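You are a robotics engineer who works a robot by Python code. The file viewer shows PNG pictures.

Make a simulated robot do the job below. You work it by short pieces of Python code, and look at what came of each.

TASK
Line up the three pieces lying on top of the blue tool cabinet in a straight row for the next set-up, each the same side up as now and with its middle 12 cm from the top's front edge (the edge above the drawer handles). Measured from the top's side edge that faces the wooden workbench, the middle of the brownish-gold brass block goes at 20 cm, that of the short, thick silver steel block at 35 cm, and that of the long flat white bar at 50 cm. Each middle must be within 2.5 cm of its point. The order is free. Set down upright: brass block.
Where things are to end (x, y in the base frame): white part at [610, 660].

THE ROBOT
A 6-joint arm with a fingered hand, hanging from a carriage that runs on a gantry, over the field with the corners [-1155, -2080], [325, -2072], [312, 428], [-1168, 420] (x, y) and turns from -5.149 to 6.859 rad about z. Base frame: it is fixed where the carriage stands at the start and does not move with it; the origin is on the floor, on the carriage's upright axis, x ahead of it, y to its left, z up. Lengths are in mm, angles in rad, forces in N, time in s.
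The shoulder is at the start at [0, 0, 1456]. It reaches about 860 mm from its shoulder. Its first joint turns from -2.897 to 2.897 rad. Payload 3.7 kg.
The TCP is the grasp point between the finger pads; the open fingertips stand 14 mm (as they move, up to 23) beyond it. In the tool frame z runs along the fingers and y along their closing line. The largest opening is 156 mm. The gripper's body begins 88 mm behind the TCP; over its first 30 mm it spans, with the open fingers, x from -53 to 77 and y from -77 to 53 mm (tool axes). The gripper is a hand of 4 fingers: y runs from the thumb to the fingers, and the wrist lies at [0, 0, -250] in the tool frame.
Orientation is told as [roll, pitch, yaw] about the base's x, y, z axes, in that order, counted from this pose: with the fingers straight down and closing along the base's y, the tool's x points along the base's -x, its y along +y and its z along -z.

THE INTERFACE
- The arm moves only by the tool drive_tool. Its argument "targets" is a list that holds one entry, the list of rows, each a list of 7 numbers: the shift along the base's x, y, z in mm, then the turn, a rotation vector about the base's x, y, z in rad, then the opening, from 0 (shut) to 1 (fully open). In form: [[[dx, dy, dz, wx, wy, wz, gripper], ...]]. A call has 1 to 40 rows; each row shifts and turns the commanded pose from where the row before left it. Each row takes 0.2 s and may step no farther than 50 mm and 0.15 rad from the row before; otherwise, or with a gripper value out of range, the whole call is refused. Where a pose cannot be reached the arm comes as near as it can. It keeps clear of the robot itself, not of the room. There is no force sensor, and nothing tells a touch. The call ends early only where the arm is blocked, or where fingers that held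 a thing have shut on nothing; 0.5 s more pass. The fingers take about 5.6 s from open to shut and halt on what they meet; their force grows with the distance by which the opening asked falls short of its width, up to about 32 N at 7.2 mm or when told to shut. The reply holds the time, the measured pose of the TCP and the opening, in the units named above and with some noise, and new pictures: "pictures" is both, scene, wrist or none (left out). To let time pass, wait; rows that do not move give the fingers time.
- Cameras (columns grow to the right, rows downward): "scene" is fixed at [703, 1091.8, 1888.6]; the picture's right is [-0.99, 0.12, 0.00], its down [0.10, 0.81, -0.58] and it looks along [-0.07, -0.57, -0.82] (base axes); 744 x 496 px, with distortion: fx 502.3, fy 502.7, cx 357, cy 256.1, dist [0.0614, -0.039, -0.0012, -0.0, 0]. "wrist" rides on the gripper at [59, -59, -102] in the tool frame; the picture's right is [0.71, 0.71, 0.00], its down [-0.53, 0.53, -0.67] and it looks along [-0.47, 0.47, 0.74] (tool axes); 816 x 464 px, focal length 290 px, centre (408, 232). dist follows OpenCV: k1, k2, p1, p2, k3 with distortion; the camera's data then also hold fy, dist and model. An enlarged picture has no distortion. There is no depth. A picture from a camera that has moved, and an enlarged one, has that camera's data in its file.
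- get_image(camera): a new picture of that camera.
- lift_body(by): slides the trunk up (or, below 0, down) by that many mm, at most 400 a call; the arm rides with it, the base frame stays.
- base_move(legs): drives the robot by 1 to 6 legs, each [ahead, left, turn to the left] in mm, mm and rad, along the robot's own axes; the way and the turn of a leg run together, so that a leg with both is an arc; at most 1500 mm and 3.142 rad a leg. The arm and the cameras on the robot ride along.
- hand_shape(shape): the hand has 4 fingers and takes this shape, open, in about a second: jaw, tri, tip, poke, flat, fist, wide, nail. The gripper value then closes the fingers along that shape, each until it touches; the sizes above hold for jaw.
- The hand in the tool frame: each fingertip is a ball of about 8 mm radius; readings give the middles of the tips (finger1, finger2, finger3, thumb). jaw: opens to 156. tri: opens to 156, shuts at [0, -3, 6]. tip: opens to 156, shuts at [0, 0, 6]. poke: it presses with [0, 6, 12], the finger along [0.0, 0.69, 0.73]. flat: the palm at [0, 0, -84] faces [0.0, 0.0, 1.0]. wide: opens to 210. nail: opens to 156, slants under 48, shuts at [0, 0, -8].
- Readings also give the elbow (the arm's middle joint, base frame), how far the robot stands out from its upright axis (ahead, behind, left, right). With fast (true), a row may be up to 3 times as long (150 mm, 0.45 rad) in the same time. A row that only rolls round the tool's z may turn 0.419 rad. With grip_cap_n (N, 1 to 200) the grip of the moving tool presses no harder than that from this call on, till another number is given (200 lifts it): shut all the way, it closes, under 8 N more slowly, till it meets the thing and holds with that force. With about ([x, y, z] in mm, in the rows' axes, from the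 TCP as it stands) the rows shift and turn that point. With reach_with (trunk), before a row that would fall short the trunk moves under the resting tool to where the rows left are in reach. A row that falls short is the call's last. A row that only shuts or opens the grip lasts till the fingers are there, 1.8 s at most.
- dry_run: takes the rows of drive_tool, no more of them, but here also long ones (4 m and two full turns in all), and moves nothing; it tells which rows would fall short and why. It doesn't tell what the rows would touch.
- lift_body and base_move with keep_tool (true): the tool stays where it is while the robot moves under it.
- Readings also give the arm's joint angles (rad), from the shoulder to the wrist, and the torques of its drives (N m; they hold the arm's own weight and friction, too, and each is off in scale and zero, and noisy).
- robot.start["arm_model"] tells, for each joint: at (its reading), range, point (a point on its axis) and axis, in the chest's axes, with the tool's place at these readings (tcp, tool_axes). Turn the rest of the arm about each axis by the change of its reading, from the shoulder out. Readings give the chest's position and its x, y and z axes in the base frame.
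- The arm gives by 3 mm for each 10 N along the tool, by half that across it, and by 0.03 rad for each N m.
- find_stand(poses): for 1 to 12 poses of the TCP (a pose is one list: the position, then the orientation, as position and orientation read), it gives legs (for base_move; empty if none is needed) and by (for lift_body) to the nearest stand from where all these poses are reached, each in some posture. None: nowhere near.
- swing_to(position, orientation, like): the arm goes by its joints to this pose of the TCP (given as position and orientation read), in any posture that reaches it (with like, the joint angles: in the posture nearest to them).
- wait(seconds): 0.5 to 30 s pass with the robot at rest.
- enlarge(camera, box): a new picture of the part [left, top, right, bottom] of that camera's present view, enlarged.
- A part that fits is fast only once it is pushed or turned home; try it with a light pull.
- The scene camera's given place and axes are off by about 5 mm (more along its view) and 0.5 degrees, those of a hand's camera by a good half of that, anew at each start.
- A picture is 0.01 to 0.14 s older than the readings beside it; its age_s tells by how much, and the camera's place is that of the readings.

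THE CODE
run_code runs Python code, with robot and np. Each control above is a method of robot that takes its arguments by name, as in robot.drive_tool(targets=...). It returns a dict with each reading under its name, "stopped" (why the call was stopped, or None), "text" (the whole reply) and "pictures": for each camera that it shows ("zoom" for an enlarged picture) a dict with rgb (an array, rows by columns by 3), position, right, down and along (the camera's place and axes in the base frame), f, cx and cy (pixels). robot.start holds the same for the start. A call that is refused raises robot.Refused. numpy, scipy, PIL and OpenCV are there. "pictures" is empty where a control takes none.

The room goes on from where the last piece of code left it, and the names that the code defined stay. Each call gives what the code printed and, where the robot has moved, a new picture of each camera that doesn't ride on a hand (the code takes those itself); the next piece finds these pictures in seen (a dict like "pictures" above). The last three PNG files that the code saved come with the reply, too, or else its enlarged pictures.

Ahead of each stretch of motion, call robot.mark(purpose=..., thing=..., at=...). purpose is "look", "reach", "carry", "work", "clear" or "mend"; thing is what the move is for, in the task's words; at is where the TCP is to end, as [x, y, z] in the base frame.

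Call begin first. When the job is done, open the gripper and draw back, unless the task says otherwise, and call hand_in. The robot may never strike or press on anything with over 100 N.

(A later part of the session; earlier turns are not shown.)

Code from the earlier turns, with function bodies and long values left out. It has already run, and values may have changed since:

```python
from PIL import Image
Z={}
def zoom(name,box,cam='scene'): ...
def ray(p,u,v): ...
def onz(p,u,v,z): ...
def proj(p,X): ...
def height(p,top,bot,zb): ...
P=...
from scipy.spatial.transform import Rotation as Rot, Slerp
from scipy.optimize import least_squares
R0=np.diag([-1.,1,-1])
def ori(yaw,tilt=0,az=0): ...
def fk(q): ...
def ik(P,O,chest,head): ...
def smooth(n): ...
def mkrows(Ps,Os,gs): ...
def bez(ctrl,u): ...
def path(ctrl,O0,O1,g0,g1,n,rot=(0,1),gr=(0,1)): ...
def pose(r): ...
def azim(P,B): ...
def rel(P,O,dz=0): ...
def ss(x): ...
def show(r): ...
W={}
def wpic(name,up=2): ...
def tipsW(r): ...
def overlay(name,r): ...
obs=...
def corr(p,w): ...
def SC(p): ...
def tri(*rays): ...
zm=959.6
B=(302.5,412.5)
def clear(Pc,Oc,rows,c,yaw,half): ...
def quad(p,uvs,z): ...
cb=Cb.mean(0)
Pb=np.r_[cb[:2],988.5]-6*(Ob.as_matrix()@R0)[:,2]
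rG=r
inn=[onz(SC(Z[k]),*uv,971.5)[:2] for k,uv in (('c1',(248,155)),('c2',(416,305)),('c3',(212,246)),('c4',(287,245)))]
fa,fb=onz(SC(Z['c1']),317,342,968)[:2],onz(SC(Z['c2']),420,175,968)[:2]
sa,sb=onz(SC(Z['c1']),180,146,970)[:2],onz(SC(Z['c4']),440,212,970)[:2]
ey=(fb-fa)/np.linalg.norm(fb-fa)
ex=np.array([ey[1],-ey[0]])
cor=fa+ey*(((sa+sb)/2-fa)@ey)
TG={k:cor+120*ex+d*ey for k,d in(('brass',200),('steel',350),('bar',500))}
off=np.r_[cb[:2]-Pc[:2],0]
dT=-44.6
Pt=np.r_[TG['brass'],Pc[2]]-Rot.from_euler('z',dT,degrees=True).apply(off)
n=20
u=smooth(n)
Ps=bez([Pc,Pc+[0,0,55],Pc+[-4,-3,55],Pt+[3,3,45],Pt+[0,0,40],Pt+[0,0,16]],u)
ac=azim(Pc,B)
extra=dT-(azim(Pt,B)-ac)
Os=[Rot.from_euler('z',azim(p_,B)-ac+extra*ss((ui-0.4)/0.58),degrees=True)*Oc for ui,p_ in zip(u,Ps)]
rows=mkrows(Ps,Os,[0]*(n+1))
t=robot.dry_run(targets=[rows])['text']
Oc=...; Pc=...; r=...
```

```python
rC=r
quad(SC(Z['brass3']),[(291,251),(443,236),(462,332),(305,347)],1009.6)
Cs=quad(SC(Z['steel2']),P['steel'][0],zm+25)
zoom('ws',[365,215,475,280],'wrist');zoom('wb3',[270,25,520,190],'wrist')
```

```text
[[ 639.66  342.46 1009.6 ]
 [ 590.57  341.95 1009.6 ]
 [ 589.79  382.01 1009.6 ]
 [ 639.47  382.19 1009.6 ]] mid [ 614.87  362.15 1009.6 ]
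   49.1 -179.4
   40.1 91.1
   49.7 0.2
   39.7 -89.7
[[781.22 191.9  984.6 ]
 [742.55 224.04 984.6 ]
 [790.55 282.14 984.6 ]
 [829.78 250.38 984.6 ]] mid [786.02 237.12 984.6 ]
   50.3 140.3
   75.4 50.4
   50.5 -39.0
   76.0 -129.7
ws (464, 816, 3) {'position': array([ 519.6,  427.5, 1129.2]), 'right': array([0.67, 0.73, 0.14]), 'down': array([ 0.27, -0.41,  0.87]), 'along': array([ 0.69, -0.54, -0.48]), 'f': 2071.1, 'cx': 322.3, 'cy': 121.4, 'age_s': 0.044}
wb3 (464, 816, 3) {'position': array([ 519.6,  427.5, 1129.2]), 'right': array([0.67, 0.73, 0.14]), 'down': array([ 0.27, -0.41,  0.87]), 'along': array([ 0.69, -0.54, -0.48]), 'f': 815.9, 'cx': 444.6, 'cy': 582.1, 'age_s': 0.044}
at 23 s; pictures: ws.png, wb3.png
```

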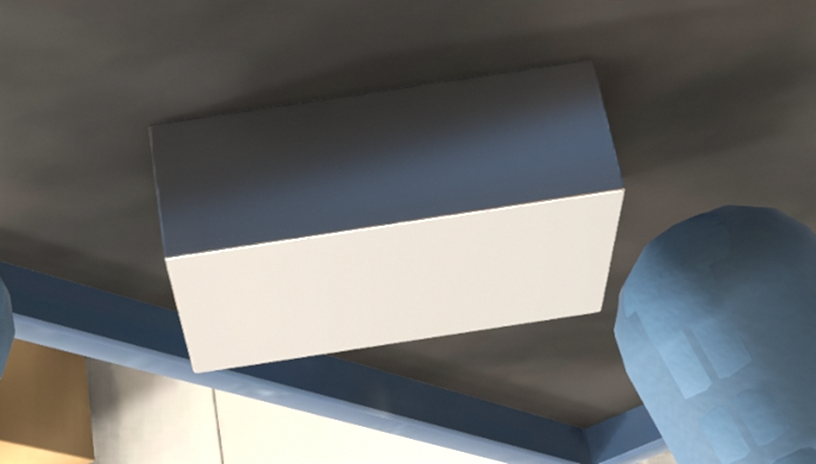

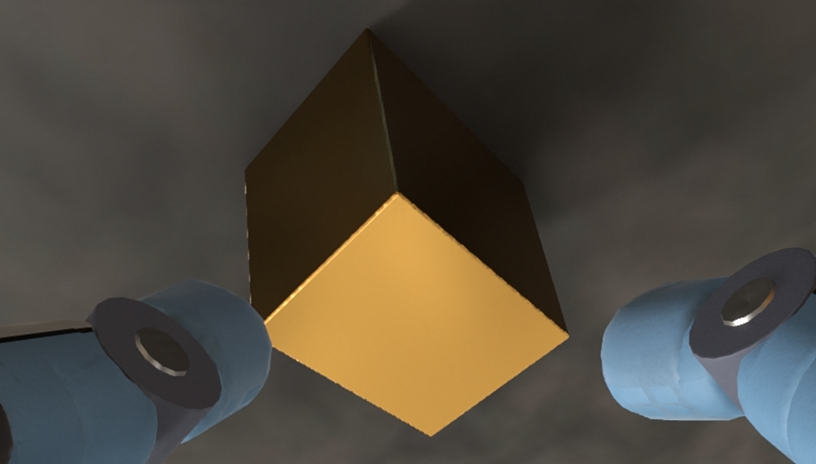

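```python
XX=[]
for a,b in [((377,132),(194,372)),((512,199),(166,258)),((355,361),(624,189)),((216,291),(602,311)),((519,257),(149,126)),((363,417),(592,61))]:
    X,e=tri(ray(SC(Z['steel2']),*a),ray(Z['ws'],*b));print(X,e);XX.append(X)
print(np.mean(XX[:4],0))
for a,b in [((459,427),(367,28)),((308,441),(523,182)),((305,347),(569,336)),((291,251),(431,436))]:
    print(tri(ray(SC(Z['brass3']),*a),ray(Z['wb3'],*b)))
cs=(Cs.mean(0)+np.mean(XX[:4],0))/2
Pc,Oc=pose(rC);Os_=ori(-129.5);Ph=np.r_[cs[:2],1014]
rows=path([Pc,Pc+0.6*np.r_[(Ph-Pc)[:2],0],Ph+[0,0,45],Ph],Oc,Os_,74,98,12,rot=(0,.8),gr=(0.1,.7))
t=robot.dry_run(targets=[rows+[[0,0,-35,0,0,0,0.63]]])['text'];print(t)
print(clear(Pc,Oc,rows,np.array([615,362,984.6]),0,np.array([25,20,25])))
if 'every row' in t and np.linalg.norm(cs-Cs.mean(0))<3:
    robot.mark(purpose='reach',thing='steel block',at=[round(cs[0]),round(cs[1]),979])
    r=robot.drive_tool(targets=[rows],pictures='none');show(r);print(Ph)
    wpic('w7',1);zoom('hand5',[210,130,345,220]);Z['hand5']=SC(Z['hand5']);overlay('hand5',r)
```

```text
[780.78 187.45 983.48] [2.5, 2.5]
[742.1  220.   983.72] [2.4, 2.4]
[790.71 277.55 982.91] [2.3, 2.3]
[829.95 245.4  982.83] [2.5, 2.5]
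[742.46 219.37 958.39] [2.7, 2.7]
[791.64 276.7  957.52] [2.4, 2.4]
[785.89 232.6  983.24]
(array([590.01, 375.62, 954.89]), [1.8, 1.8])
(array([639.55, 376.78, 956.47]), [1.6, 1.6])
(array([ 639.72,  377.42, 1006.71]), [2.0, 2.0])
(array([ 639.57,  338.21, 1007.77]), [2.0, 2.0])
rows 12 max step 30.5 0.129
every row is in reach
fingertips at the last pose, as now bent (base frame): [[813.0, 269.0, 975.0], [820.0, 206.0, 975.0], [757.0, 201.0, 975.0], [750.0, 264.0, 975.0]]
[ 27.89  25.15  24.54  26.25  30.9   41.51  61.32  82.96 101.67 112.89
 115.97 116.19]
stopped None
time_s 25.5
position [784.3, 235.5, 1015.1]
orientation [-0.001, -0.002, -2.261]
gripper_width 96.2
fingertips [[57.0, -0.7, 5.7], [0.7, 56.4, 6.3], [-57.1, 0.0, 6.1], [-0.4, -56.5, 5.7]]
joint angles [-0.428, 0.703, 0.0, 0.897, -0.033, -1.602, 0.368]
joint torques [0.73, 14.9, 0.78, 6.04, -0.02, 0.18, -0.02]
robot x, y, heading [303.4, 412.5, -0.786]
chest position [304.1, 411.1, 1528.0]
[ 785.95  234.86 1014.  ]
hand5 (500, 744, 3) {'position': array([ 703. , 1091.8, 1888.6]), 'right': array([-0.99,  0.12,  0.  ]), 'down': array([ 0.1 ,  0.81, -0.58]), 'along': array([-0.07, -0.57, -0.82]), 'f': 2783.7, 'cx': 810.2, 'cy': 696.7, 'age_s': 0.048}
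[ 820.04  279.89 1009.29] [296.08 369.32]
[ 828.22  200.12 1008.74] [274.77 236.65]
[ 747.93  191.46 1009.11] [457.23 206.61]
[ 740.47  271.16 1009.46] [483.72 337.31]
at 26 s; pictures: scene, w7.png, hand5.png
```

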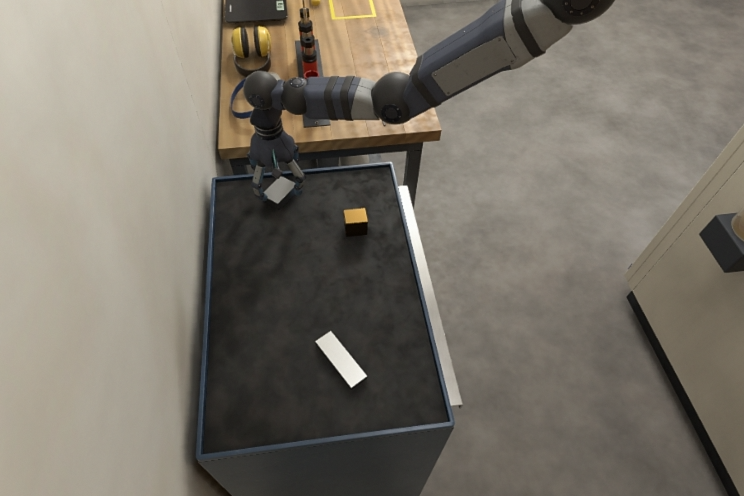

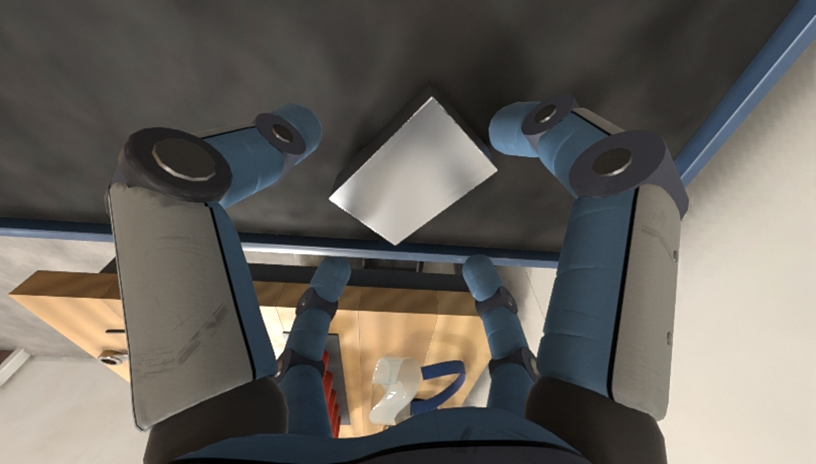

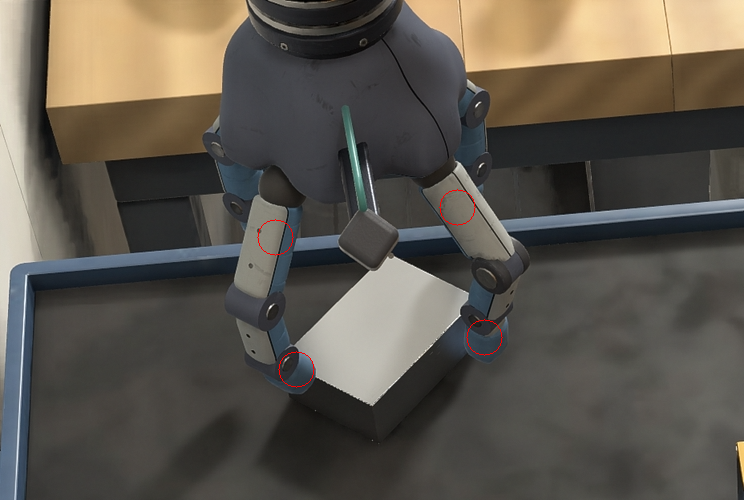

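```python
rS=r
zoom('ws2',[300,70,520,260],'wrist')
Cw=quad(W['w7'],[(396,245),(329,198.5),(432,97),(497,170)],984)
Pc,Oc=pose(rS)
g=(Cw.mean(0)+Cs.mean(0)+cs)[:2]/3
Pg=np.r_[g,979];print(Pg)
if np.linalg.norm(g-Pc[:2])<5:
    rows=path([Pc,np.r_[g,1000],Pg],Oc,Oc,98,98,5)
    r=robot.drive_tool(targets=[rows],pictures='wrist');show(r);W['w8']=r['pictures']['wrist']
    Image.fromarray(W['w8']['rgb']).save('w8.png')
```

```text
ws2 (464, 816, 3) {'position': array([ 775.7,  316.5, 1117.5]), 'right': array([ 1. ,  0.1, -0. ]), 'down': array([ 0.07, -0.74,  0.67]), 'along': array([ 0.06, -0.67, -0.74]), 'f': 708.5, 'cx': 403.1, 'cy': 395.6, 'age_s': 0.035}
[[780.69 185.03 984.  ]
 [740.77 217.85 984.  ]
 [790.06 276.87 984.  ]
 [829.1  244.57 984.  ]] mid [785.15 231.08 984.  ]
   51.7 140.6
   76.9 50.1
   50.7 -39.6
   76.7 -129.1
[785.71 234.35 979.  ]
rows 5 max step 11.2 0.0
stopped None
time_s 26.9
position [786.9, 234.2, 979.5]
orientation [-0.001, -0.002, -2.261]
gripper_width 96.2
fingertips [[57.0, -0.7, 5.7], [0.7, 56.4, 6.3], [-57.1, 0.0, 6.1], [-0.4, -56.5, 5.7]]
joint angles [-0.433, 0.756, 0.0, 0.661, 0.009, -1.417, 0.332]
joint torques [0.12, 15.43, 1.27, 5.13, -0.03, 0.08, -0.01]
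robot x, y, heading [303.4, 412.5, -0.786]
chest position [304.2, 411.1, 1528.0]
at 27 s; pictures: scene, ws2.png, w8.png
```

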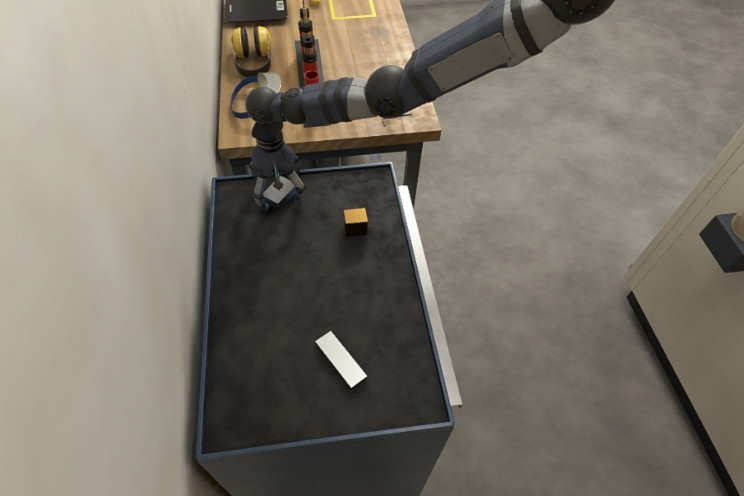

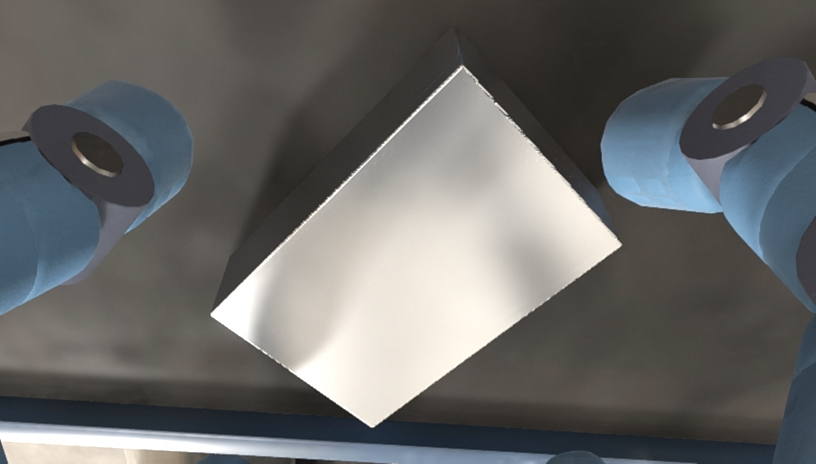

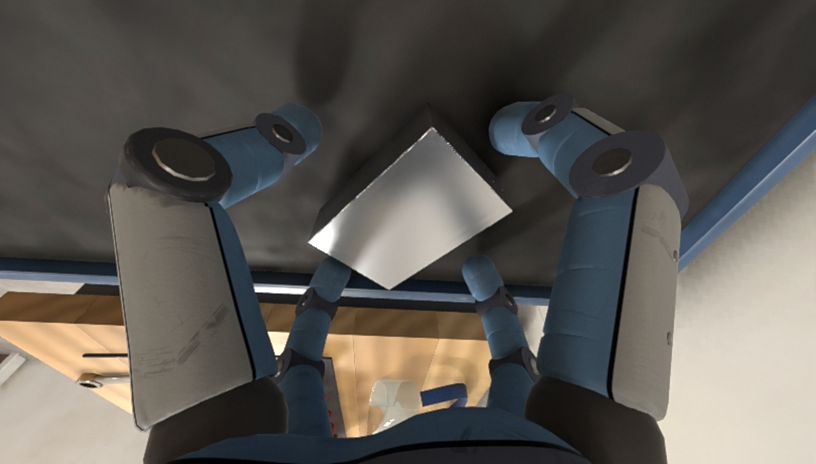

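```python
rS2=r
zoom('ws3',[290,90,530,300],'wrist')
r=robot.drive_tool(targets=[[[0,0,0,0,0,0,0]]],pictures='none');show(r);rG=r
wpic('w9',1);zoom('hand5',[210,130,345,220]);Z['hand5']=SC(Z['hand5']);overlay('hand5',r)
```

```text
ws3 (464, 816, 3) {'position': array([ 776.4,  316.5, 1081.3]), 'right': array([ 1. ,  0.1, -0. ]), 'down': array([ 0.07, -0.74,  0.67]), 'along': array([ 0.06, -0.67, -0.74]), 'f': 641.1, 'cx': 403.6, 'cy': 313.8, 'age_s': 0.039}
stopped None
time_s 30.3
position [787.0, 234.2, 979.3]
orientation [0.001, -0.002, -2.261]
gripper_width 55.4
fingertips [[43.5, 0.7, 4.8], [-0.1, 28.6, 6.4], [-41.1, 0.8, 6.2], [-0.4, -30.5, 6.4]]
joint angles [-0.433, 0.756, 0.0, 0.656, 0.012, -1.412, 0.328]
joint torques [1.3, 17.86, 1.21, 5.57, -0.08, 0.35, -0.05]
robot x, y, heading [303.4, 412.5, -0.786]
chest position [304.0, 411.2, 1528.0]
hand5 (500, 744, 3) {'position': array([ 703. , 1091.8, 1888.6]), 'right': array([-0.99,  0.12,  0.  ]), 'down': array([ 0.1 ,  0.81, -0.58]), 'along': array([-0.07, -0.57, -0.82]), 'f': 2783.7, 'cx': 810.2, 'cy': 696.7, 'age_s': 0.029}
[815.23 267.29 974.41] [318.61 400.87]
[808.99 215.9  972.93] [330.9  315.52]
[761.45 201.98 973.18] [436.29 283.33]
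[763.22 253.3  972.87] [437.43 368.8 ]
at 30 s; pictures: scene, ws3.png, w9.png, hand5.png
```

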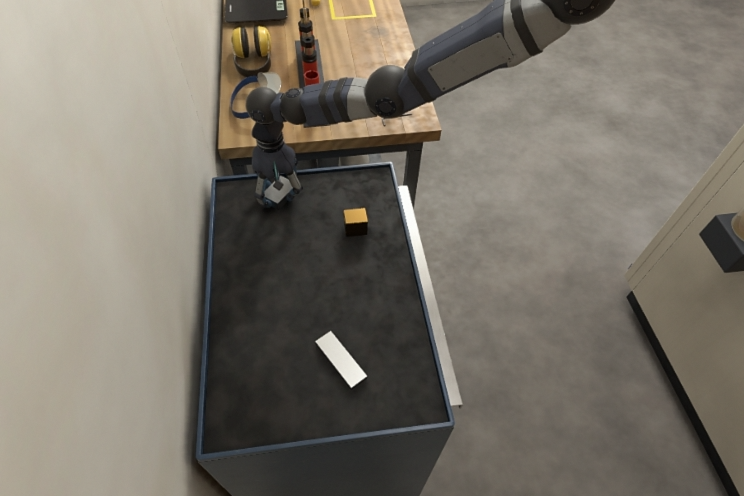

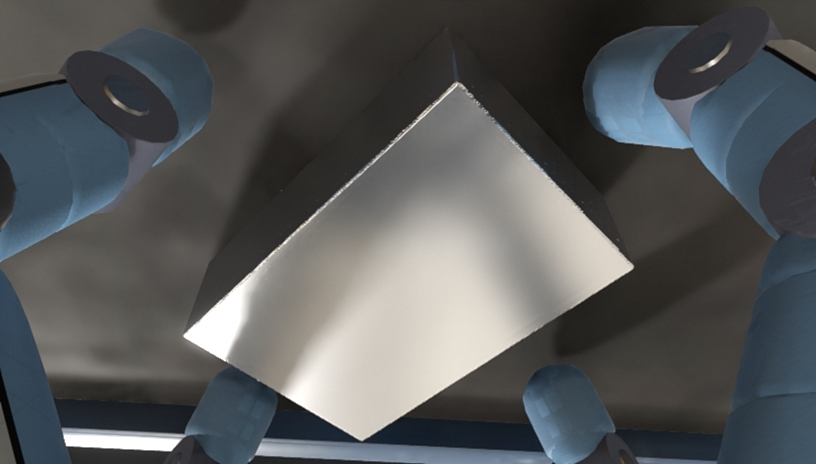

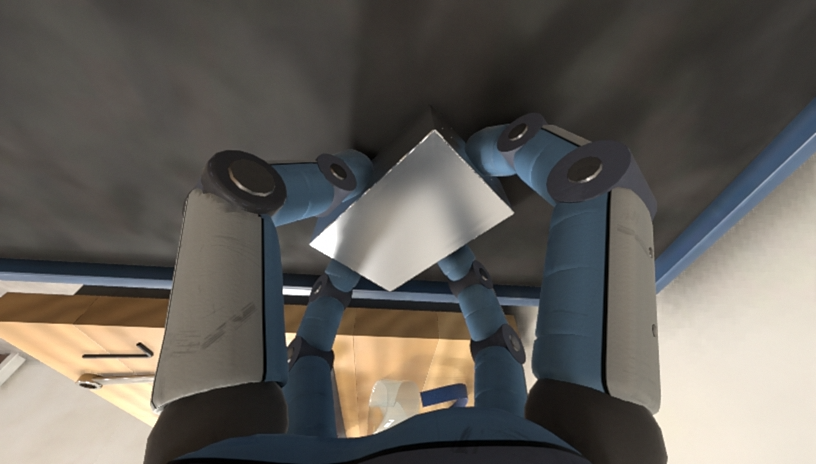

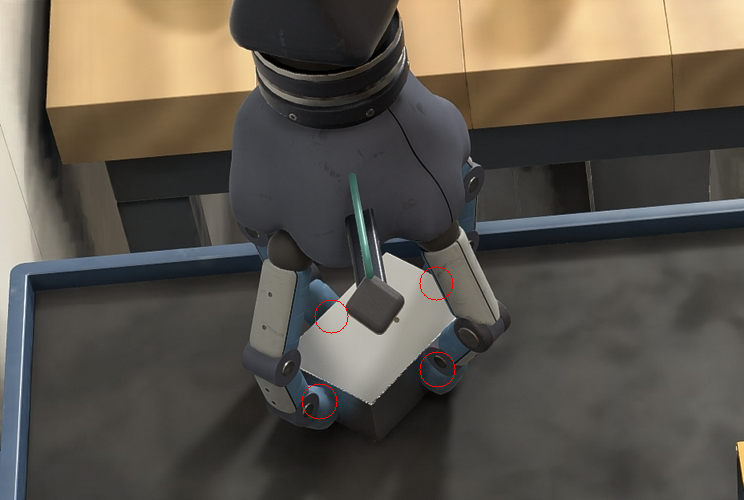

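```python
Pc,Oc=pose(rG);dT=39.8
Pt=np.r_[TG['steel']-[0,1],Pc[2]];Ot=Rot.from_euler('z',dT,degrees=True)*Oc
ctrl=[Pc,Pc+[0,0,50],Pc+[0,20,50],[780,500,1025],Pt+[20,0,40],Pt+[0,0,36],Pt+[0,0,14]]
rows=path(ctrl,Oc,Ot,0,0,17,rot=(0.1,.9))
pp=bez(ctrl,smooth(40));print('gap to brass corner',np.linalg.norm(pp[:,:2]-[640,382],axis=1).min(),pp[:,2].max())
t=robot.dry_run(targets=[rows])['text'];print(t)
if 'every row' in t and np.linalg.norm(pp[:,:2]-[640,382],axis=1).min()>78:
    robot.mark(purpose='carry',thing='steel block',at=Pt.round().tolist())
    r=robot.drive_tool(targets=[rows],pictures='none');show(r);print(Pt)
    wpic('w10',1)
    a=W['w9']['rgb'][90:310,290:530];b=W['w10']['rgb'][90:310,290:530]
    Image.fromarray(np.hstack([a,b])).resize((1440,660),Image.LANCZOS).save('cmp.png')
```

```text
rows 17 max step 35.1 0.08
gap to brass corner 93.83489775702203 1023.7501153632959
every row is in reach
fingertips at the last pose, as now bent (base frame): [[613.0, 554.0, 989.0], [641.0, 510.0, 988.0], [613.0, 469.0, 988.0], [581.0, 510.0, 988.0]]
stopped None
time_s 34.9
position [612.4, 510.3, 993.8]
orientation [-0.003, -0.002, -1.566]
gripper_width 55.0
fingertips [[43.5, 0.7, 4.8], [-0.1, 28.6, 6.4], [-41.7, -0.3, 5.6], [-0.4, -30.5, 6.4]]
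joint angles [-1.091, 0.082, 0.0, 1.813, -0.005, -1.897, 0.311]
joint torques [-0.16, 8.83, 0.9, 7.51, -0.08, 0.23, 0.0]
robot x, y, heading [303.4, 412.5, -0.786]
chest position [303.9, 411.0, 1528.0]
[612.17 510.42 979.3 ]
at 35 s; pictures: scene, w10.png, cmp.png
```

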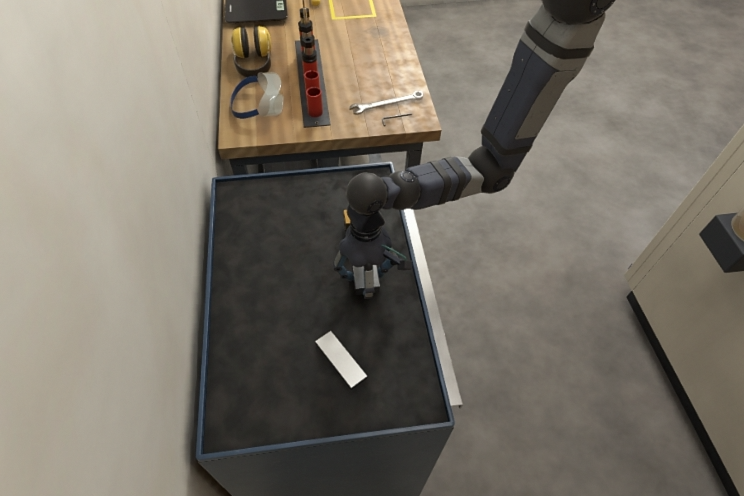

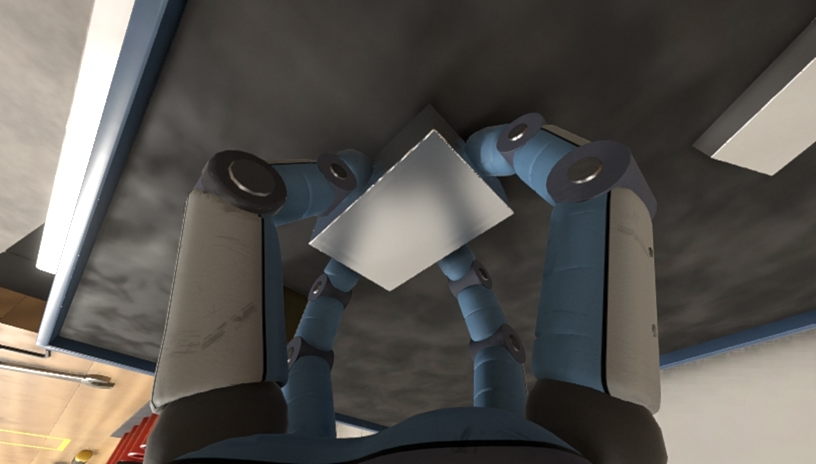

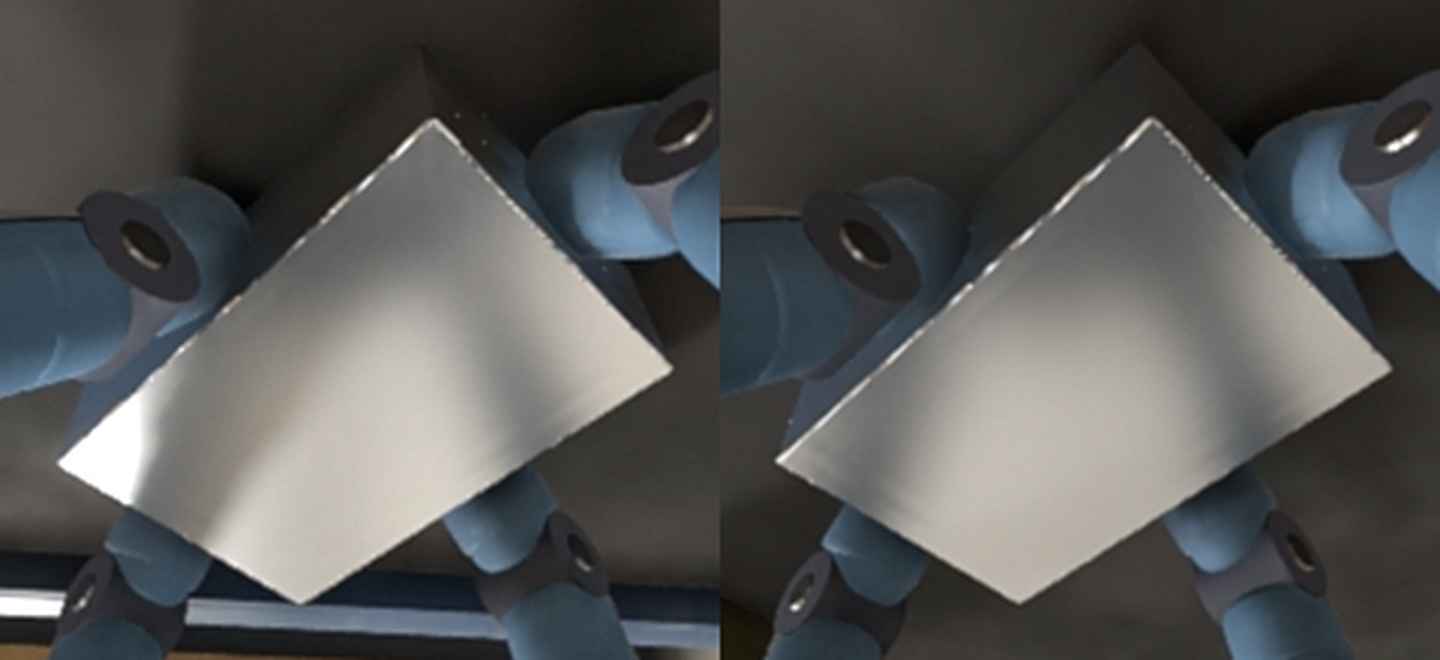

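```python
r=robot.drive_tool(targets=[[[0,0,-6,0,0,0,0],[0,0,-5,0,0,0,0],[0,0,-2.5,0,0,0,0],[0,0,-1.3,0,0,0,0]]],pictures='none');show(r)
if not r['stopped']:
    Pc,Oc=pose(r);Pe=np.array([622,545,1024.]);Oe=ori(-85)
    robot.mark(purpose='clear',thing='steel block',at=Pe.tolist())
    r=robot.drive_tool(targets=[[[0,0,0,0,0,0,0.62]]],pictures='none');show(r)
    ft=np.array(r['fingertips'])
    rows=path([Pc,Pc+[0,0,35],Pc+[0,0,45],Pe],Oc,Oe,0.62*156,0.62*156,6,rot=(0.5,1))
    t=robot.dry_run(targets=[rows])['text'];print(t)
    if ft[0,0]-ft[2,0]>100 and 'every row' in t:
        r=robot.drive_tool(targets=[rows],pictures='none');show(r)
rD=r
wpic('w11',1);zoom('bar3',[280,320,400,400])
```

```text
stopped None
time_s 36.0
position [611.6, 509.1, 979.6]
orientation [-0.003, -0.002, -1.566]
gripper_width 55.0
fingertips [[43.5, 0.7, 4.8], [-0.1, 28.6, 6.4], [-41.7, -0.3, 5.6], [-0.4, -30.5, 6.4]]
joint angles [-1.089, 0.073, 0.0, 1.77, -0.005, -1.845, 0.309]
joint torques [0.59, 8.48, 1.41, 7.34, -0.05, 0.08, -0.04]
robot x, y, heading [303.4, 412.5, -0.786]
chest position [304.0, 411.0, 1528.0]
stopped None
time_s 37.9
position [613.5, 509.2, 979.2]
orientation [-0.003, -0.002, -1.566]
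gripper_width 98.3
fingertips [[61.1, 0.1, 5.0], [0.2, 56.2, 5.2], [-59.3, -0.4, 6.4], [0.6, -56.3, 6.2]]
joint angles [-1.089, 0.073, 0.0, 1.768, -0.003, -1.843, 0.307]
joint torques [0.2, 6.8, 1.7, 5.39, -0.01, 0.16, -0.02]
robot x, y, heading [303.4, 412.5, -0.786]
chest position [304.2, 411.1, 1528.0]
rows 6 max step 17.7 0.041
every row is in reach
fingertips at the last pose, as now bent (base frame): [[617.0, 607.0, 1018.0], [678.0, 551.0, 1018.0], [627.0, 487.0, 1017.0], [566.0, 541.0, 1017.0]]
stopped None
time_s 39.6
position [621.2, 545.2, 1023.2]
orientation [0.004, 0.004, -1.483]
gripper_width 96.4
fingertips [[57.2, -0.2, 5.9], [0.2, 56.2, 5.2], [-57.0, 0.1, 5.6], [0.6, -56.3, 6.2]]
joint angles [-1.18, 0.159, 0.0, 1.827, 0.003, -1.981, 0.307]
joint torques [0.31, 7.41, 1.18, 5.29, 0.01, 0.2, -0.03]
robot x, y, heading [303.4, 412.5, -0.786]
chest position [304.2, 411.1, 1528.0]
bar3 (500, 744, 3) {'position': array([ 703. , 1091.8, 1888.6]), 'right': array([-0.99,  0.12,  0.  ]), 'down': array([ 0.1 ,  0.81, -0.58]), 'along': array([-0.07, -0.57, -0.82]), 'f': 3120.7, 'cx': 477.2, 'cy': -392.9, 'age_s': 0.039}
at 40 s; pictures: scene, w11.png, bar3.png
```

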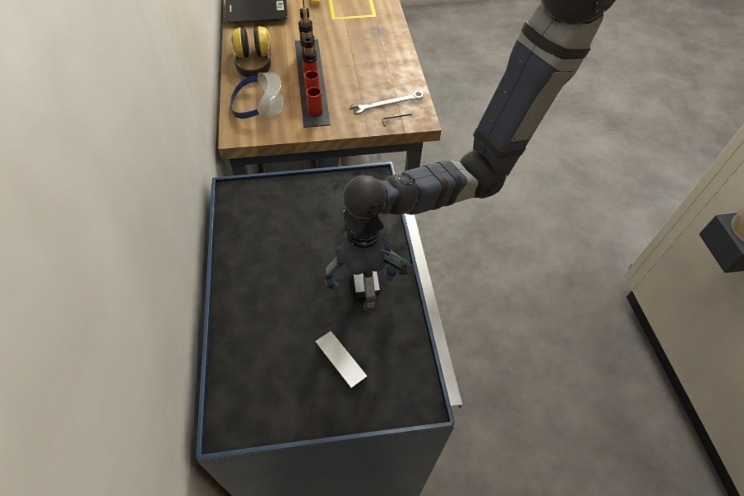

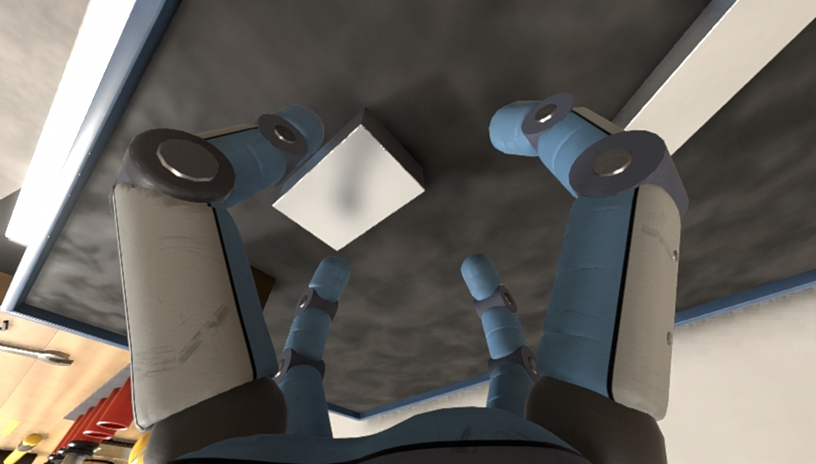

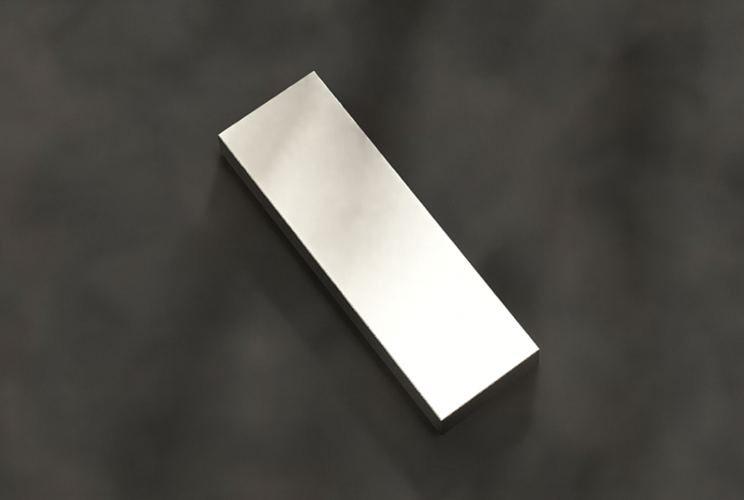

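```python
Cr=quad(SC(Z['bar3']),P['bar'][0],zm+12);cr=Cr.mean(0)
robot.mark(purpose='reach',thing='white bar',at=[round(cr[0]),round(cr[1]),974])
r=robot.hand_shape(shape='tip');show(r)
Pc,Oc=pose(r);Ph=np.r_[cr[:2],1000];Or=ori(-59.5)
rows=path([Pc,Pc+0.6*np.r_[(Ph-Pc)[:2],0],Ph+[0,0,24],Ph],Oc,Or,156,58,17,rot=(0,.85))
t=robot.dry_run(targets=[rows+[[0,0,-27,0,0,0,0.37]]])['text'];print(t)
if 'every row' in t and not r['stopped']:
    r=robot.drive_tool(targets=[rows],pictures='none');show(r);print(Ph)
rE=r
wpic('w12',1);zoom('wr',[260,30,600,290],'wrist');zoom('hand6',[265,290,430,400]);Z['hand6']=SC(Z['hand6']);overlay('hand6',r)
```

```text
[[696.86 624.72 971.6 ]
 [636.64 727.66 971.6 ]
 [668.92 746.57 971.6 ]
 [729.25 643.81 971.6 ]] mid [682.92 685.69 971.6 ]
   119.3 120.3
   37.4 30.4
   119.2 -59.6
   37.6 -149.5
stopped None
time_s 40.5
position [621.0, 545.0, 1023.1]
orientation [0.004, 0.004, -1.485]
gripper_width 153.4
fingertips [[111.2, -0.1, -9.6], [0.3, 84.7, 7.3], [-112.5, 0.5, -9.2], [0.3, -84.7, 7.0]]
joint angles [-1.18, 0.159, 0.0, 1.829, 0.007, -1.981, 0.305]
joint torques [0.31, 8.12, 1.0, 4.92, -0.05, 0.09, -0.06]
robot x, y, heading [303.4, 412.5, -0.786]
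chest position [304.2, 411.1, 1528.0]
rows 17 max step 15.0 0.048
every row is in reach
fingertips at the last pose, as now bent (base frame): [[628.0, 783.0, 982.0], [757.0, 730.0, 966.0], [741.0, 590.0, 983.0], [611.0, 644.0, 967.0]]
stopped None
time_s 44.4
position [683.9, 689.2, 1001.4]
orientation [-0.004, -0.003, -1.037]
gripper_width 55.2
fingertips [[111.5, 0.3, -8.3], [0.1, 29.4, 2.5], [-112.3, -0.4, -7.9], [-0.3, -32.5, 4.1]]
joint angles [-1.407, 0.541, 0.0, 1.143, -0.016, -1.689, 0.11]
joint torques [0.52, 13.03, 0.97, 5.83, 0.06, 0.06, -0.12]
robot x, y, heading [303.4, 412.5, -0.786]
chest position [304.2, 411.1, 1528.0]
[ 682.92  685.69 1000.  ]
wr (464, 816, 3) {'position': array([ 603. ,  707.8, 1102.2]), 'right': array([ 0.25,  0.97, -0.  ]), 'down': array([ 0.72, -0.18,  0.67]), 'along': array([ 0.65, -0.17, -0.74]), 'f': 517.8, 'cx': 368.7, 'cy': 360.5, 'age_s': 0.041}
hand6 (500, 744, 3) {'position': array([ 703. , 1091.8, 1888.6]), 'right': array([-0.99,  0.12,  0.  ]), 'down': array([ 0.1 ,  0.81, -0.58]), 'along': array([-0.07, -0.57, -0.82]), 'f': 2268.8, 'cx': 414.6, 'cy': -149.9, 'age_s': 0.053}
[ 627.44  785.38 1009.36] [503.75 488.15]
[709.15 704.23 998.78] [281.43 331.2 ]
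[ 740.71  592.36 1009.64] [186.91  92.94]
[656.07 672.39 997.43] [398.73 249.23]
at 44 s; pictures: scene, w12.png, wr.png, hand6.png
```

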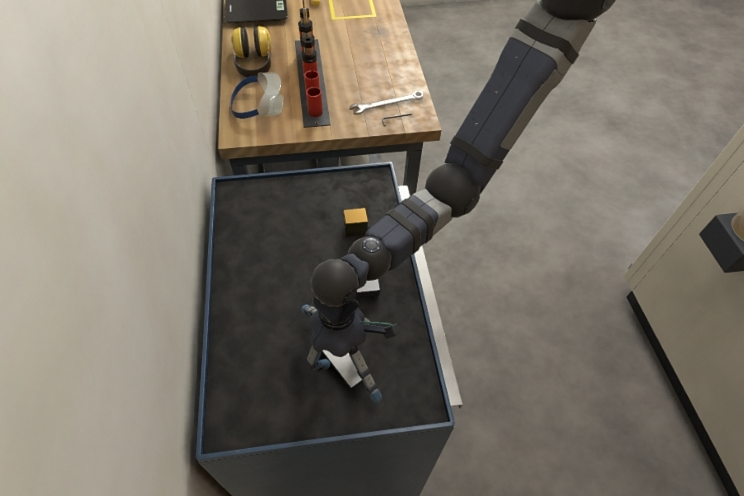

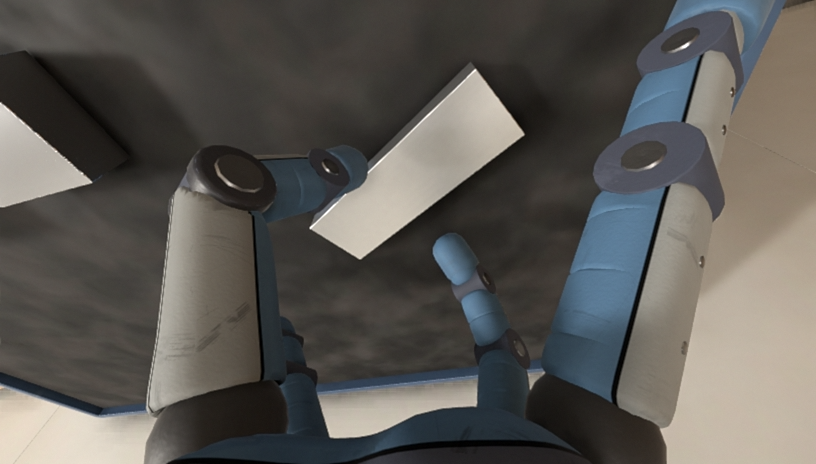

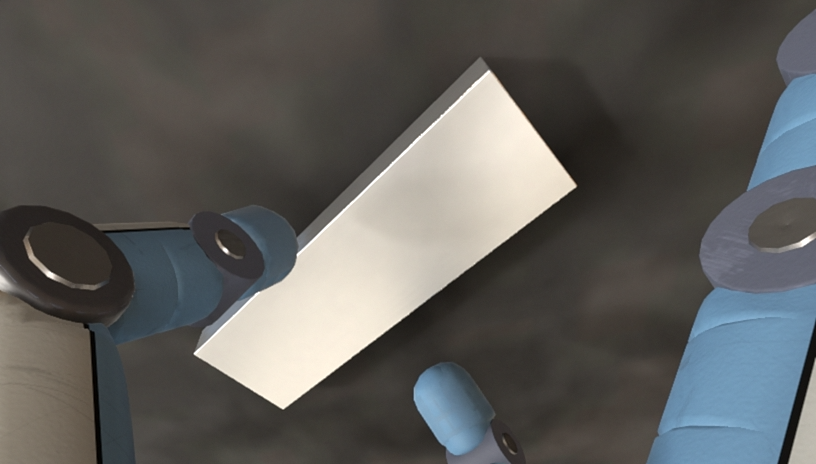

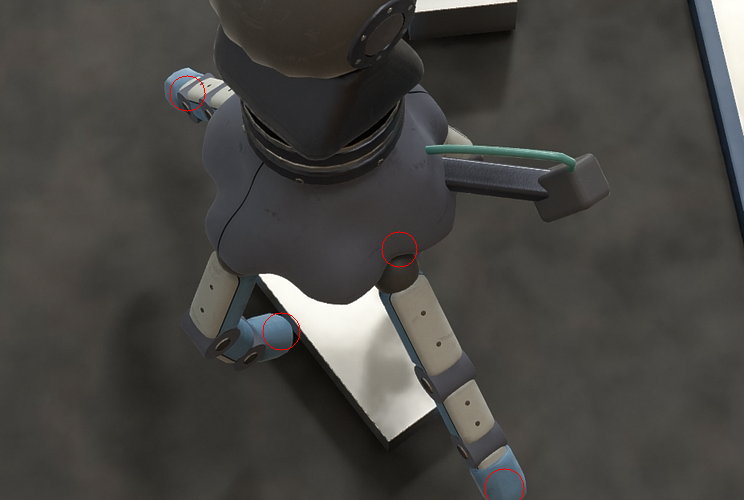

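```python
rr=robot.get_image(camera='wrist');print(rr['text'][:600])
# corner = (sign along long axis, sign across, top?)
OBS=[('brass','b1',[((-1,-1,1),(363,91)),((-1,1,1),(479,180)),((1,1,1),(327,331)),((1,-1,1),(208,237)),((-1,1,0),(518,279)),((1,1,0),(371,422))]),
('wb','b1',[((-1,-1,1),(251,349)),((-1,1,1),(411,248)),((1,1,1),(576,343)),((1,-1,1),(421,426)),((-1,1,0),(376,36)),((1,1,0),(530,147))]),
('brass2','b2',[((-1,-1,1),(362,103)),((-1,1,1),(483,202)),((1,1,1),(322,365)),((1,-1,1),(200,262)),((-1,1,0),(522,292)),((1,1,0),(367,449))]),
('wb2','b2',[((-1,1,0),(398,50)),((-1,-1,1),(260,398))]),
('brass3','b3',[((1,-1,1),(291,251)),((-1,-1,1),(443,236)),((1,1,1),(305,347)),((-1,1,0),(459,427)),((1,1,0),(308,441))]),
('wb3','b3',[((-1,1,0),(367,28)),((1,1,0),(523,182)),((1,1,1),(569,336)),((1,-1,1),(431,436)),((-1,1,1),(398,192)),((-1,-1,0),(245,171))]),
('steel2','s',[((-1,-1,1),(377,132)),((-1,1,1),(512,199)),((1,1,1),(355,361)),((1,-1,1),(216,291)),((-1,1,0),(519,257)),((1,1,0),(363,417))]),
('ws','s',[((-1,-1,1),(194,372)),((-1,1,1),(166,258)),((1,1,1),(624,189)),((1,-1,1),(602,311)),((-1,1,0),(149,126)),((1,1,0),(592,61))]),
('ws2','s',[((-1,-1,1),(373,428)),((-1,1,1),(211,315)),((1,1,1),(462,66)),((1,-1,1),(622,244)),((1,1,0),(454,28))]),
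('ws3','s',[((-1,-1,1),(362,441)),((-1,1,1),(183,336)),((1,1,1),(458,82)),((1,-1,1),(634,267)),((1,1,0),(447,27))]),
('bar3','r',[((-1,1,1),(314,71)),((1,1,1),(539,349)),((1,-1,1),(442,420)),((-1,-1,1),(219,135)),((1,1,0),(538,364)),((1,-1,0),(441,434))]),
('wr','r',[((-1,1,1),(194,353)),((1,1,1),(489,70)),((1,-1,1),(577,186)),((-1,-1,1),(283,409)),((1,1,0),(481,57))])]
grp={'wb':0,'wb2':1,'wb3':2,'ws':2,'ws2':3,'ws3':4,'wr':5}
objs=['b1','b2','b3','s','r'];dm={'b1':0,'b2':0,'b3':0,'s':1,'r':2}
def adj(p,c,e=None):
    q=dict(p);A=np.stack([p['right'],p['down'],p['along']],1)
    R=Rot.from_rotvec(A@c[3:6]+(0 if e is None else e[3:]))
    for k in('right','down','along'):q[k]=R.apply(p[k])
    q['position']=p['position']+A@c[:3]+(0 if e is None else e[:3]);q['f']=p['f']*(1+c[6]);return q
x0=np.r_[np.zeros(14+36),[906,594,.79,895,672,.79,615,362,0,786,236,.88,683,686,2.1],[50,40,50,75,50,25,120,37.5,12],959.6]
def res(x):
    cS,cW,E,Q,D,z=x[:7],x[7:14],x[14:50].reshape(6,6),x[50:65].reshape(5,3),x[65:74].reshape(3,3),x[74]
    out=[cS/[4,4,8,.007,.007,.007,.004],cW/[2.5,2.5,4,.004,.004,.004,.004],(E/[.8,.8,.8,.002,.002,.002]).ravel()]
    for nm,ob,l in OBS:
        p=adj(Z[nm],cW,E[grp[nm]]) if nm in grp else adj(Z[nm],cS)
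        q=Q[objs.index(ob)];d=D[dm[ob]];c_,s_=np.cos(q[2]),np.sin(q[2])
        for (a,b,t),uv in l:
            X=[q[0]+a*d[0]/2*c_-b*d[1]/2*s_,q[1]+a*d[0]/2*s_+b*d[1]/2*c_,z+t*d[2]]
            out.append((proj(p,X)-uv)/1.2)
    for p,X,uv in obs: out.append((proj(adj(p,cS),X)-uv)/5)
    return np.concatenate(out)
f=least_squares(res,x0,x_scale='jac');x=f.x;sd=np.sqrt(np.diag(np.linalg.inv(f.jac.T@f.jac)))
print('cost',f.cost,len(f.fun));print(x[:3],np.degrees(x[3:6]),x[7:10],np.degrees(x[10:13]));print(x[50:65].reshape(5,3),x[65:74],x[74],sd[74],sd[62:64])
```

```text
taken
cost 24.082953062616582 190
[ 2.32  3.62 -0.55] [0.26 0.13 0.04] [ 0.69 -2.06 -1.19] [0.02 0.22 0.21]
[[905.43 594.26   0.79]
 [894.04 671.39   0.78]
 [613.98 360.63   0.01]
 [785.56 235.43   0.88]
 [682.18 685.66   2.1 ]] [ 49.36  39.62  49.3   75.75  50.34  24.63 119.2   37.61  12.17] 959.972878641048 1.2003549794037476 [0.64 0.76]
at 44 s; pictures: none, as the robot has not moved
```

```python
cSfit=x[:7].copy();cWfit=x[7:14].copy();cr=x[62:64].copy()
Pc,Oc=pose(rE);M=Oc.as_matrix()@R0
Pc2=(Pc+(Z['wr']['position']-M@[59,-59,-102])+Ph)/3;print(Pc2)
Pg=np.r_[cr+1.0*M[:2,1],972.0]
rows=path([Pc2,np.r_[Pg[:2],990],Pg],Oc,Oc,66,66,6)
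r=robot.drive_tool(targets=[rows],pictures='none');show(r);print(Pg);rF=r
wpic('w13',1);zoom('wr2',[280,100,560,290],'wrist');zoom('hand6',[295,325,385,395]);Z['hand6']=adj(Z['hand6'],cSfit);overlay('hand6',r)
```

```text
[ 683.48  687.15 1000.51]
rows 6 max step 7.1 0.0
stopped None
time_s 46.1
position [685.0, 686.9, 974.0]
orientation [-0.003, -0.003, -1.037]
gripper_width 66.0
fingertips [[113.0, -0.5, -9.4], [-0.2, 40.3, 5.7], [-114.2, -0.2, -11.1], [0.2, -41.6, 5.9]]
joint angles [-1.398, 0.545, 0.0, 1.042, -0.059, -1.59, 0.145]
joint torques [0.05, 9.2, 0.9, 2.98, -0.12, 0.37, -0.01]
robot x, y, heading [303.4, 412.5, -0.786]
chest position [304.4, 411.2, 1528.1]
[683.05 686.16 972.  ]
wr2 (464, 816, 3) {'position': array([ 604.2,  707.7, 1075.7]), 'right': array([ 0.25,  0.97, -0.  ]), 'down': array([ 0.72, -0.19,  0.67]), 'along': array([ 0.64, -0.17, -0.75]), 'f': 708.5, 'cx': 378.7, 'cy': 322.4, 'age_s': 0.046}
hand6 (500, 744, 3) {'position': array([ 703. , 1091.8, 1888.6]), 'right': array([-0.99,  0.12,  0.  ]), 'down': array([ 0.1 ,  0.81, -0.58]), 'along': array([-0.07, -0.57, -0.82]), 'f': 3613.5, 'cx': 494.2, 'cy': -494.5, 'age_s': 0.025}
[627.08 783.96 983.06] [630.08 552.72]
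[719.79 707.21 968.18] [245.64 333.77]
[742.94 588.53 985.44] [126.73 -75.29]
[649.08 665.88 968.22] [488.76 164.04]
at 46 s; pictures: scene, w13.png, wr2.png, hand6.png
```

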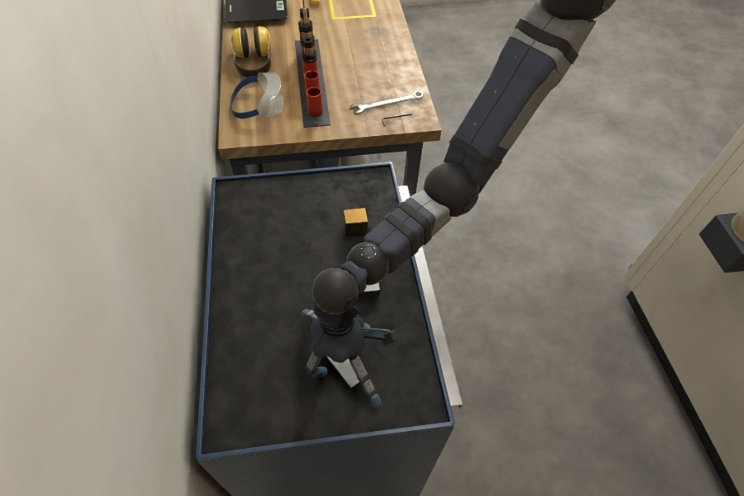

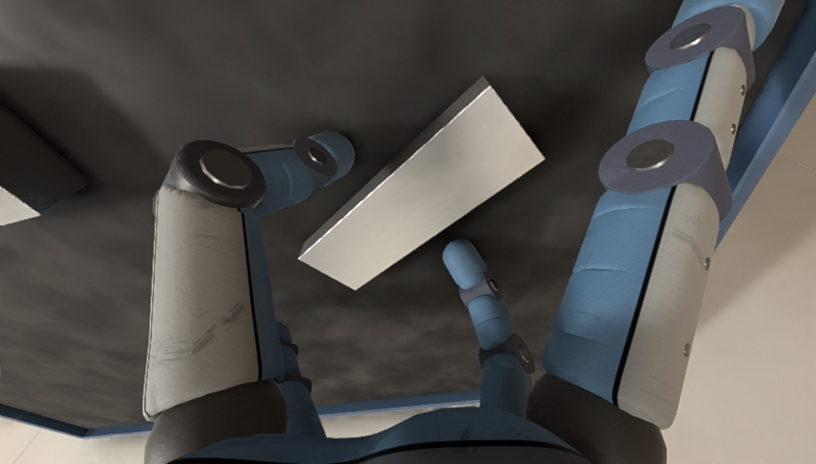

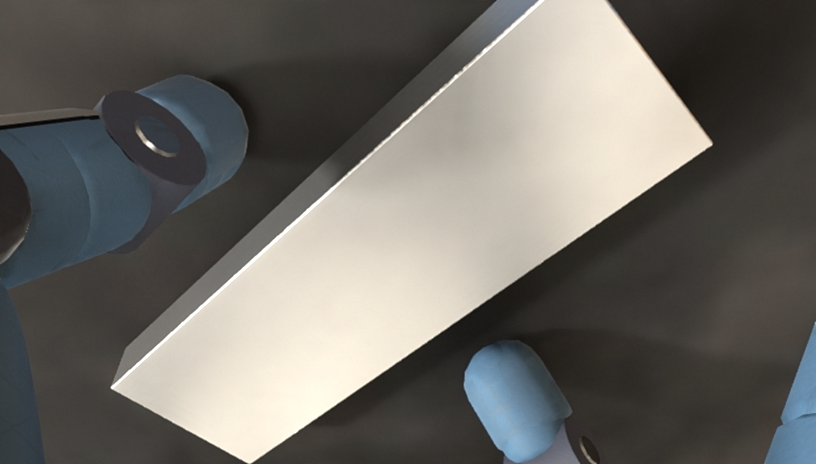

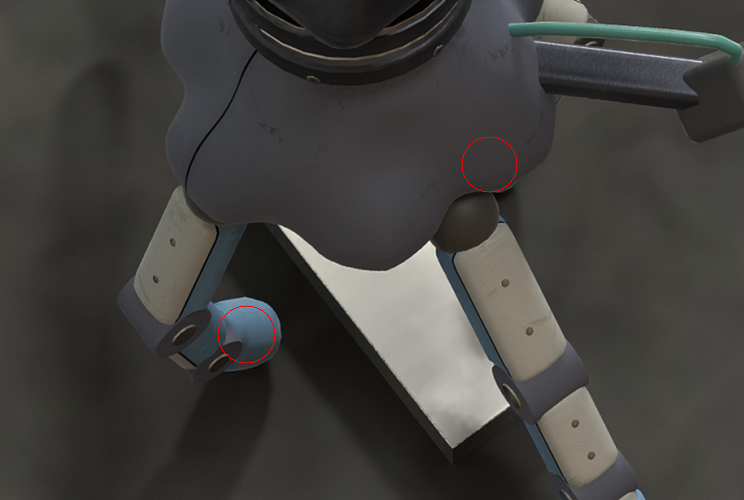

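```python
r=robot.drive_tool(targets=[[[-1.3,-0.7,1.5,0,0,0,0.39],[0,0,0,0,0,0,0]]],grip_cap_n=16,pictures='none');show(r);rG=r
wpic('w14',1);zoom('wr3',[280,60,560,300],'wrist');zoom('hand6',[295,325,385,395]);Z['hand6']=adj(Z['hand6'],cSfit);overlay('hand6',r)
```

```text
stopped None
time_s 47.4
position [683.1, 685.5, 974.8]
orientation [-0.004, -0.001, -1.037]
gripper_width 44.2
fingertips [[97.0, -0.2, 2.3], [0.3, 22.4, 3.5], [-98.7, 0.1, 0.9], [0.0, -26.1, 4.6]]
joint angles [-1.396, 0.539, 0.0, 1.052, -0.068, -1.597, 0.152]
joint torques [0.53, 12.53, 1.59, 4.44, 0.11, 0.49, -0.09]
robot x, y, heading [303.4, 412.5, -0.786]
chest position [304.1, 411.1, 1528.0]
wr3 (464, 816, 3) {'position': array([ 601.3,  706.2, 1076.2]), 'right': array([ 0.25,  0.97, -0.01]), 'down': array([ 0.72, -0.18,  0.67]), 'along': array([ 0.64, -0.17, -0.75]), 'f': 560.9, 'cx': 384.8, 'cy': 332.5, 'age_s': 0.05}
hand6 (500, 744, 3) {'position': array([ 703. , 1091.8, 1888.6]), 'right': array([-0.99,  0.12,  0.  ]), 'down': array([ 0.1 ,  0.81, -0.58]), 'along': array([-0.07, -0.57, -0.82]), 'f': 3613.5, 'cx': 494.2, 'cy': -494.5, 'age_s': 0.029}
[633.57 768.9  972.4 ] [595.74 513.21]
[702.22 697.15 971.21] [307.   286.84]
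[733.4  600.58 974.  ] [166.25 -22.07]
[660.62 672.21 970.3 ] [449.82 186.42]
at 47 s; pictures: scene, w14.png, wr3.png, hand6.png
```

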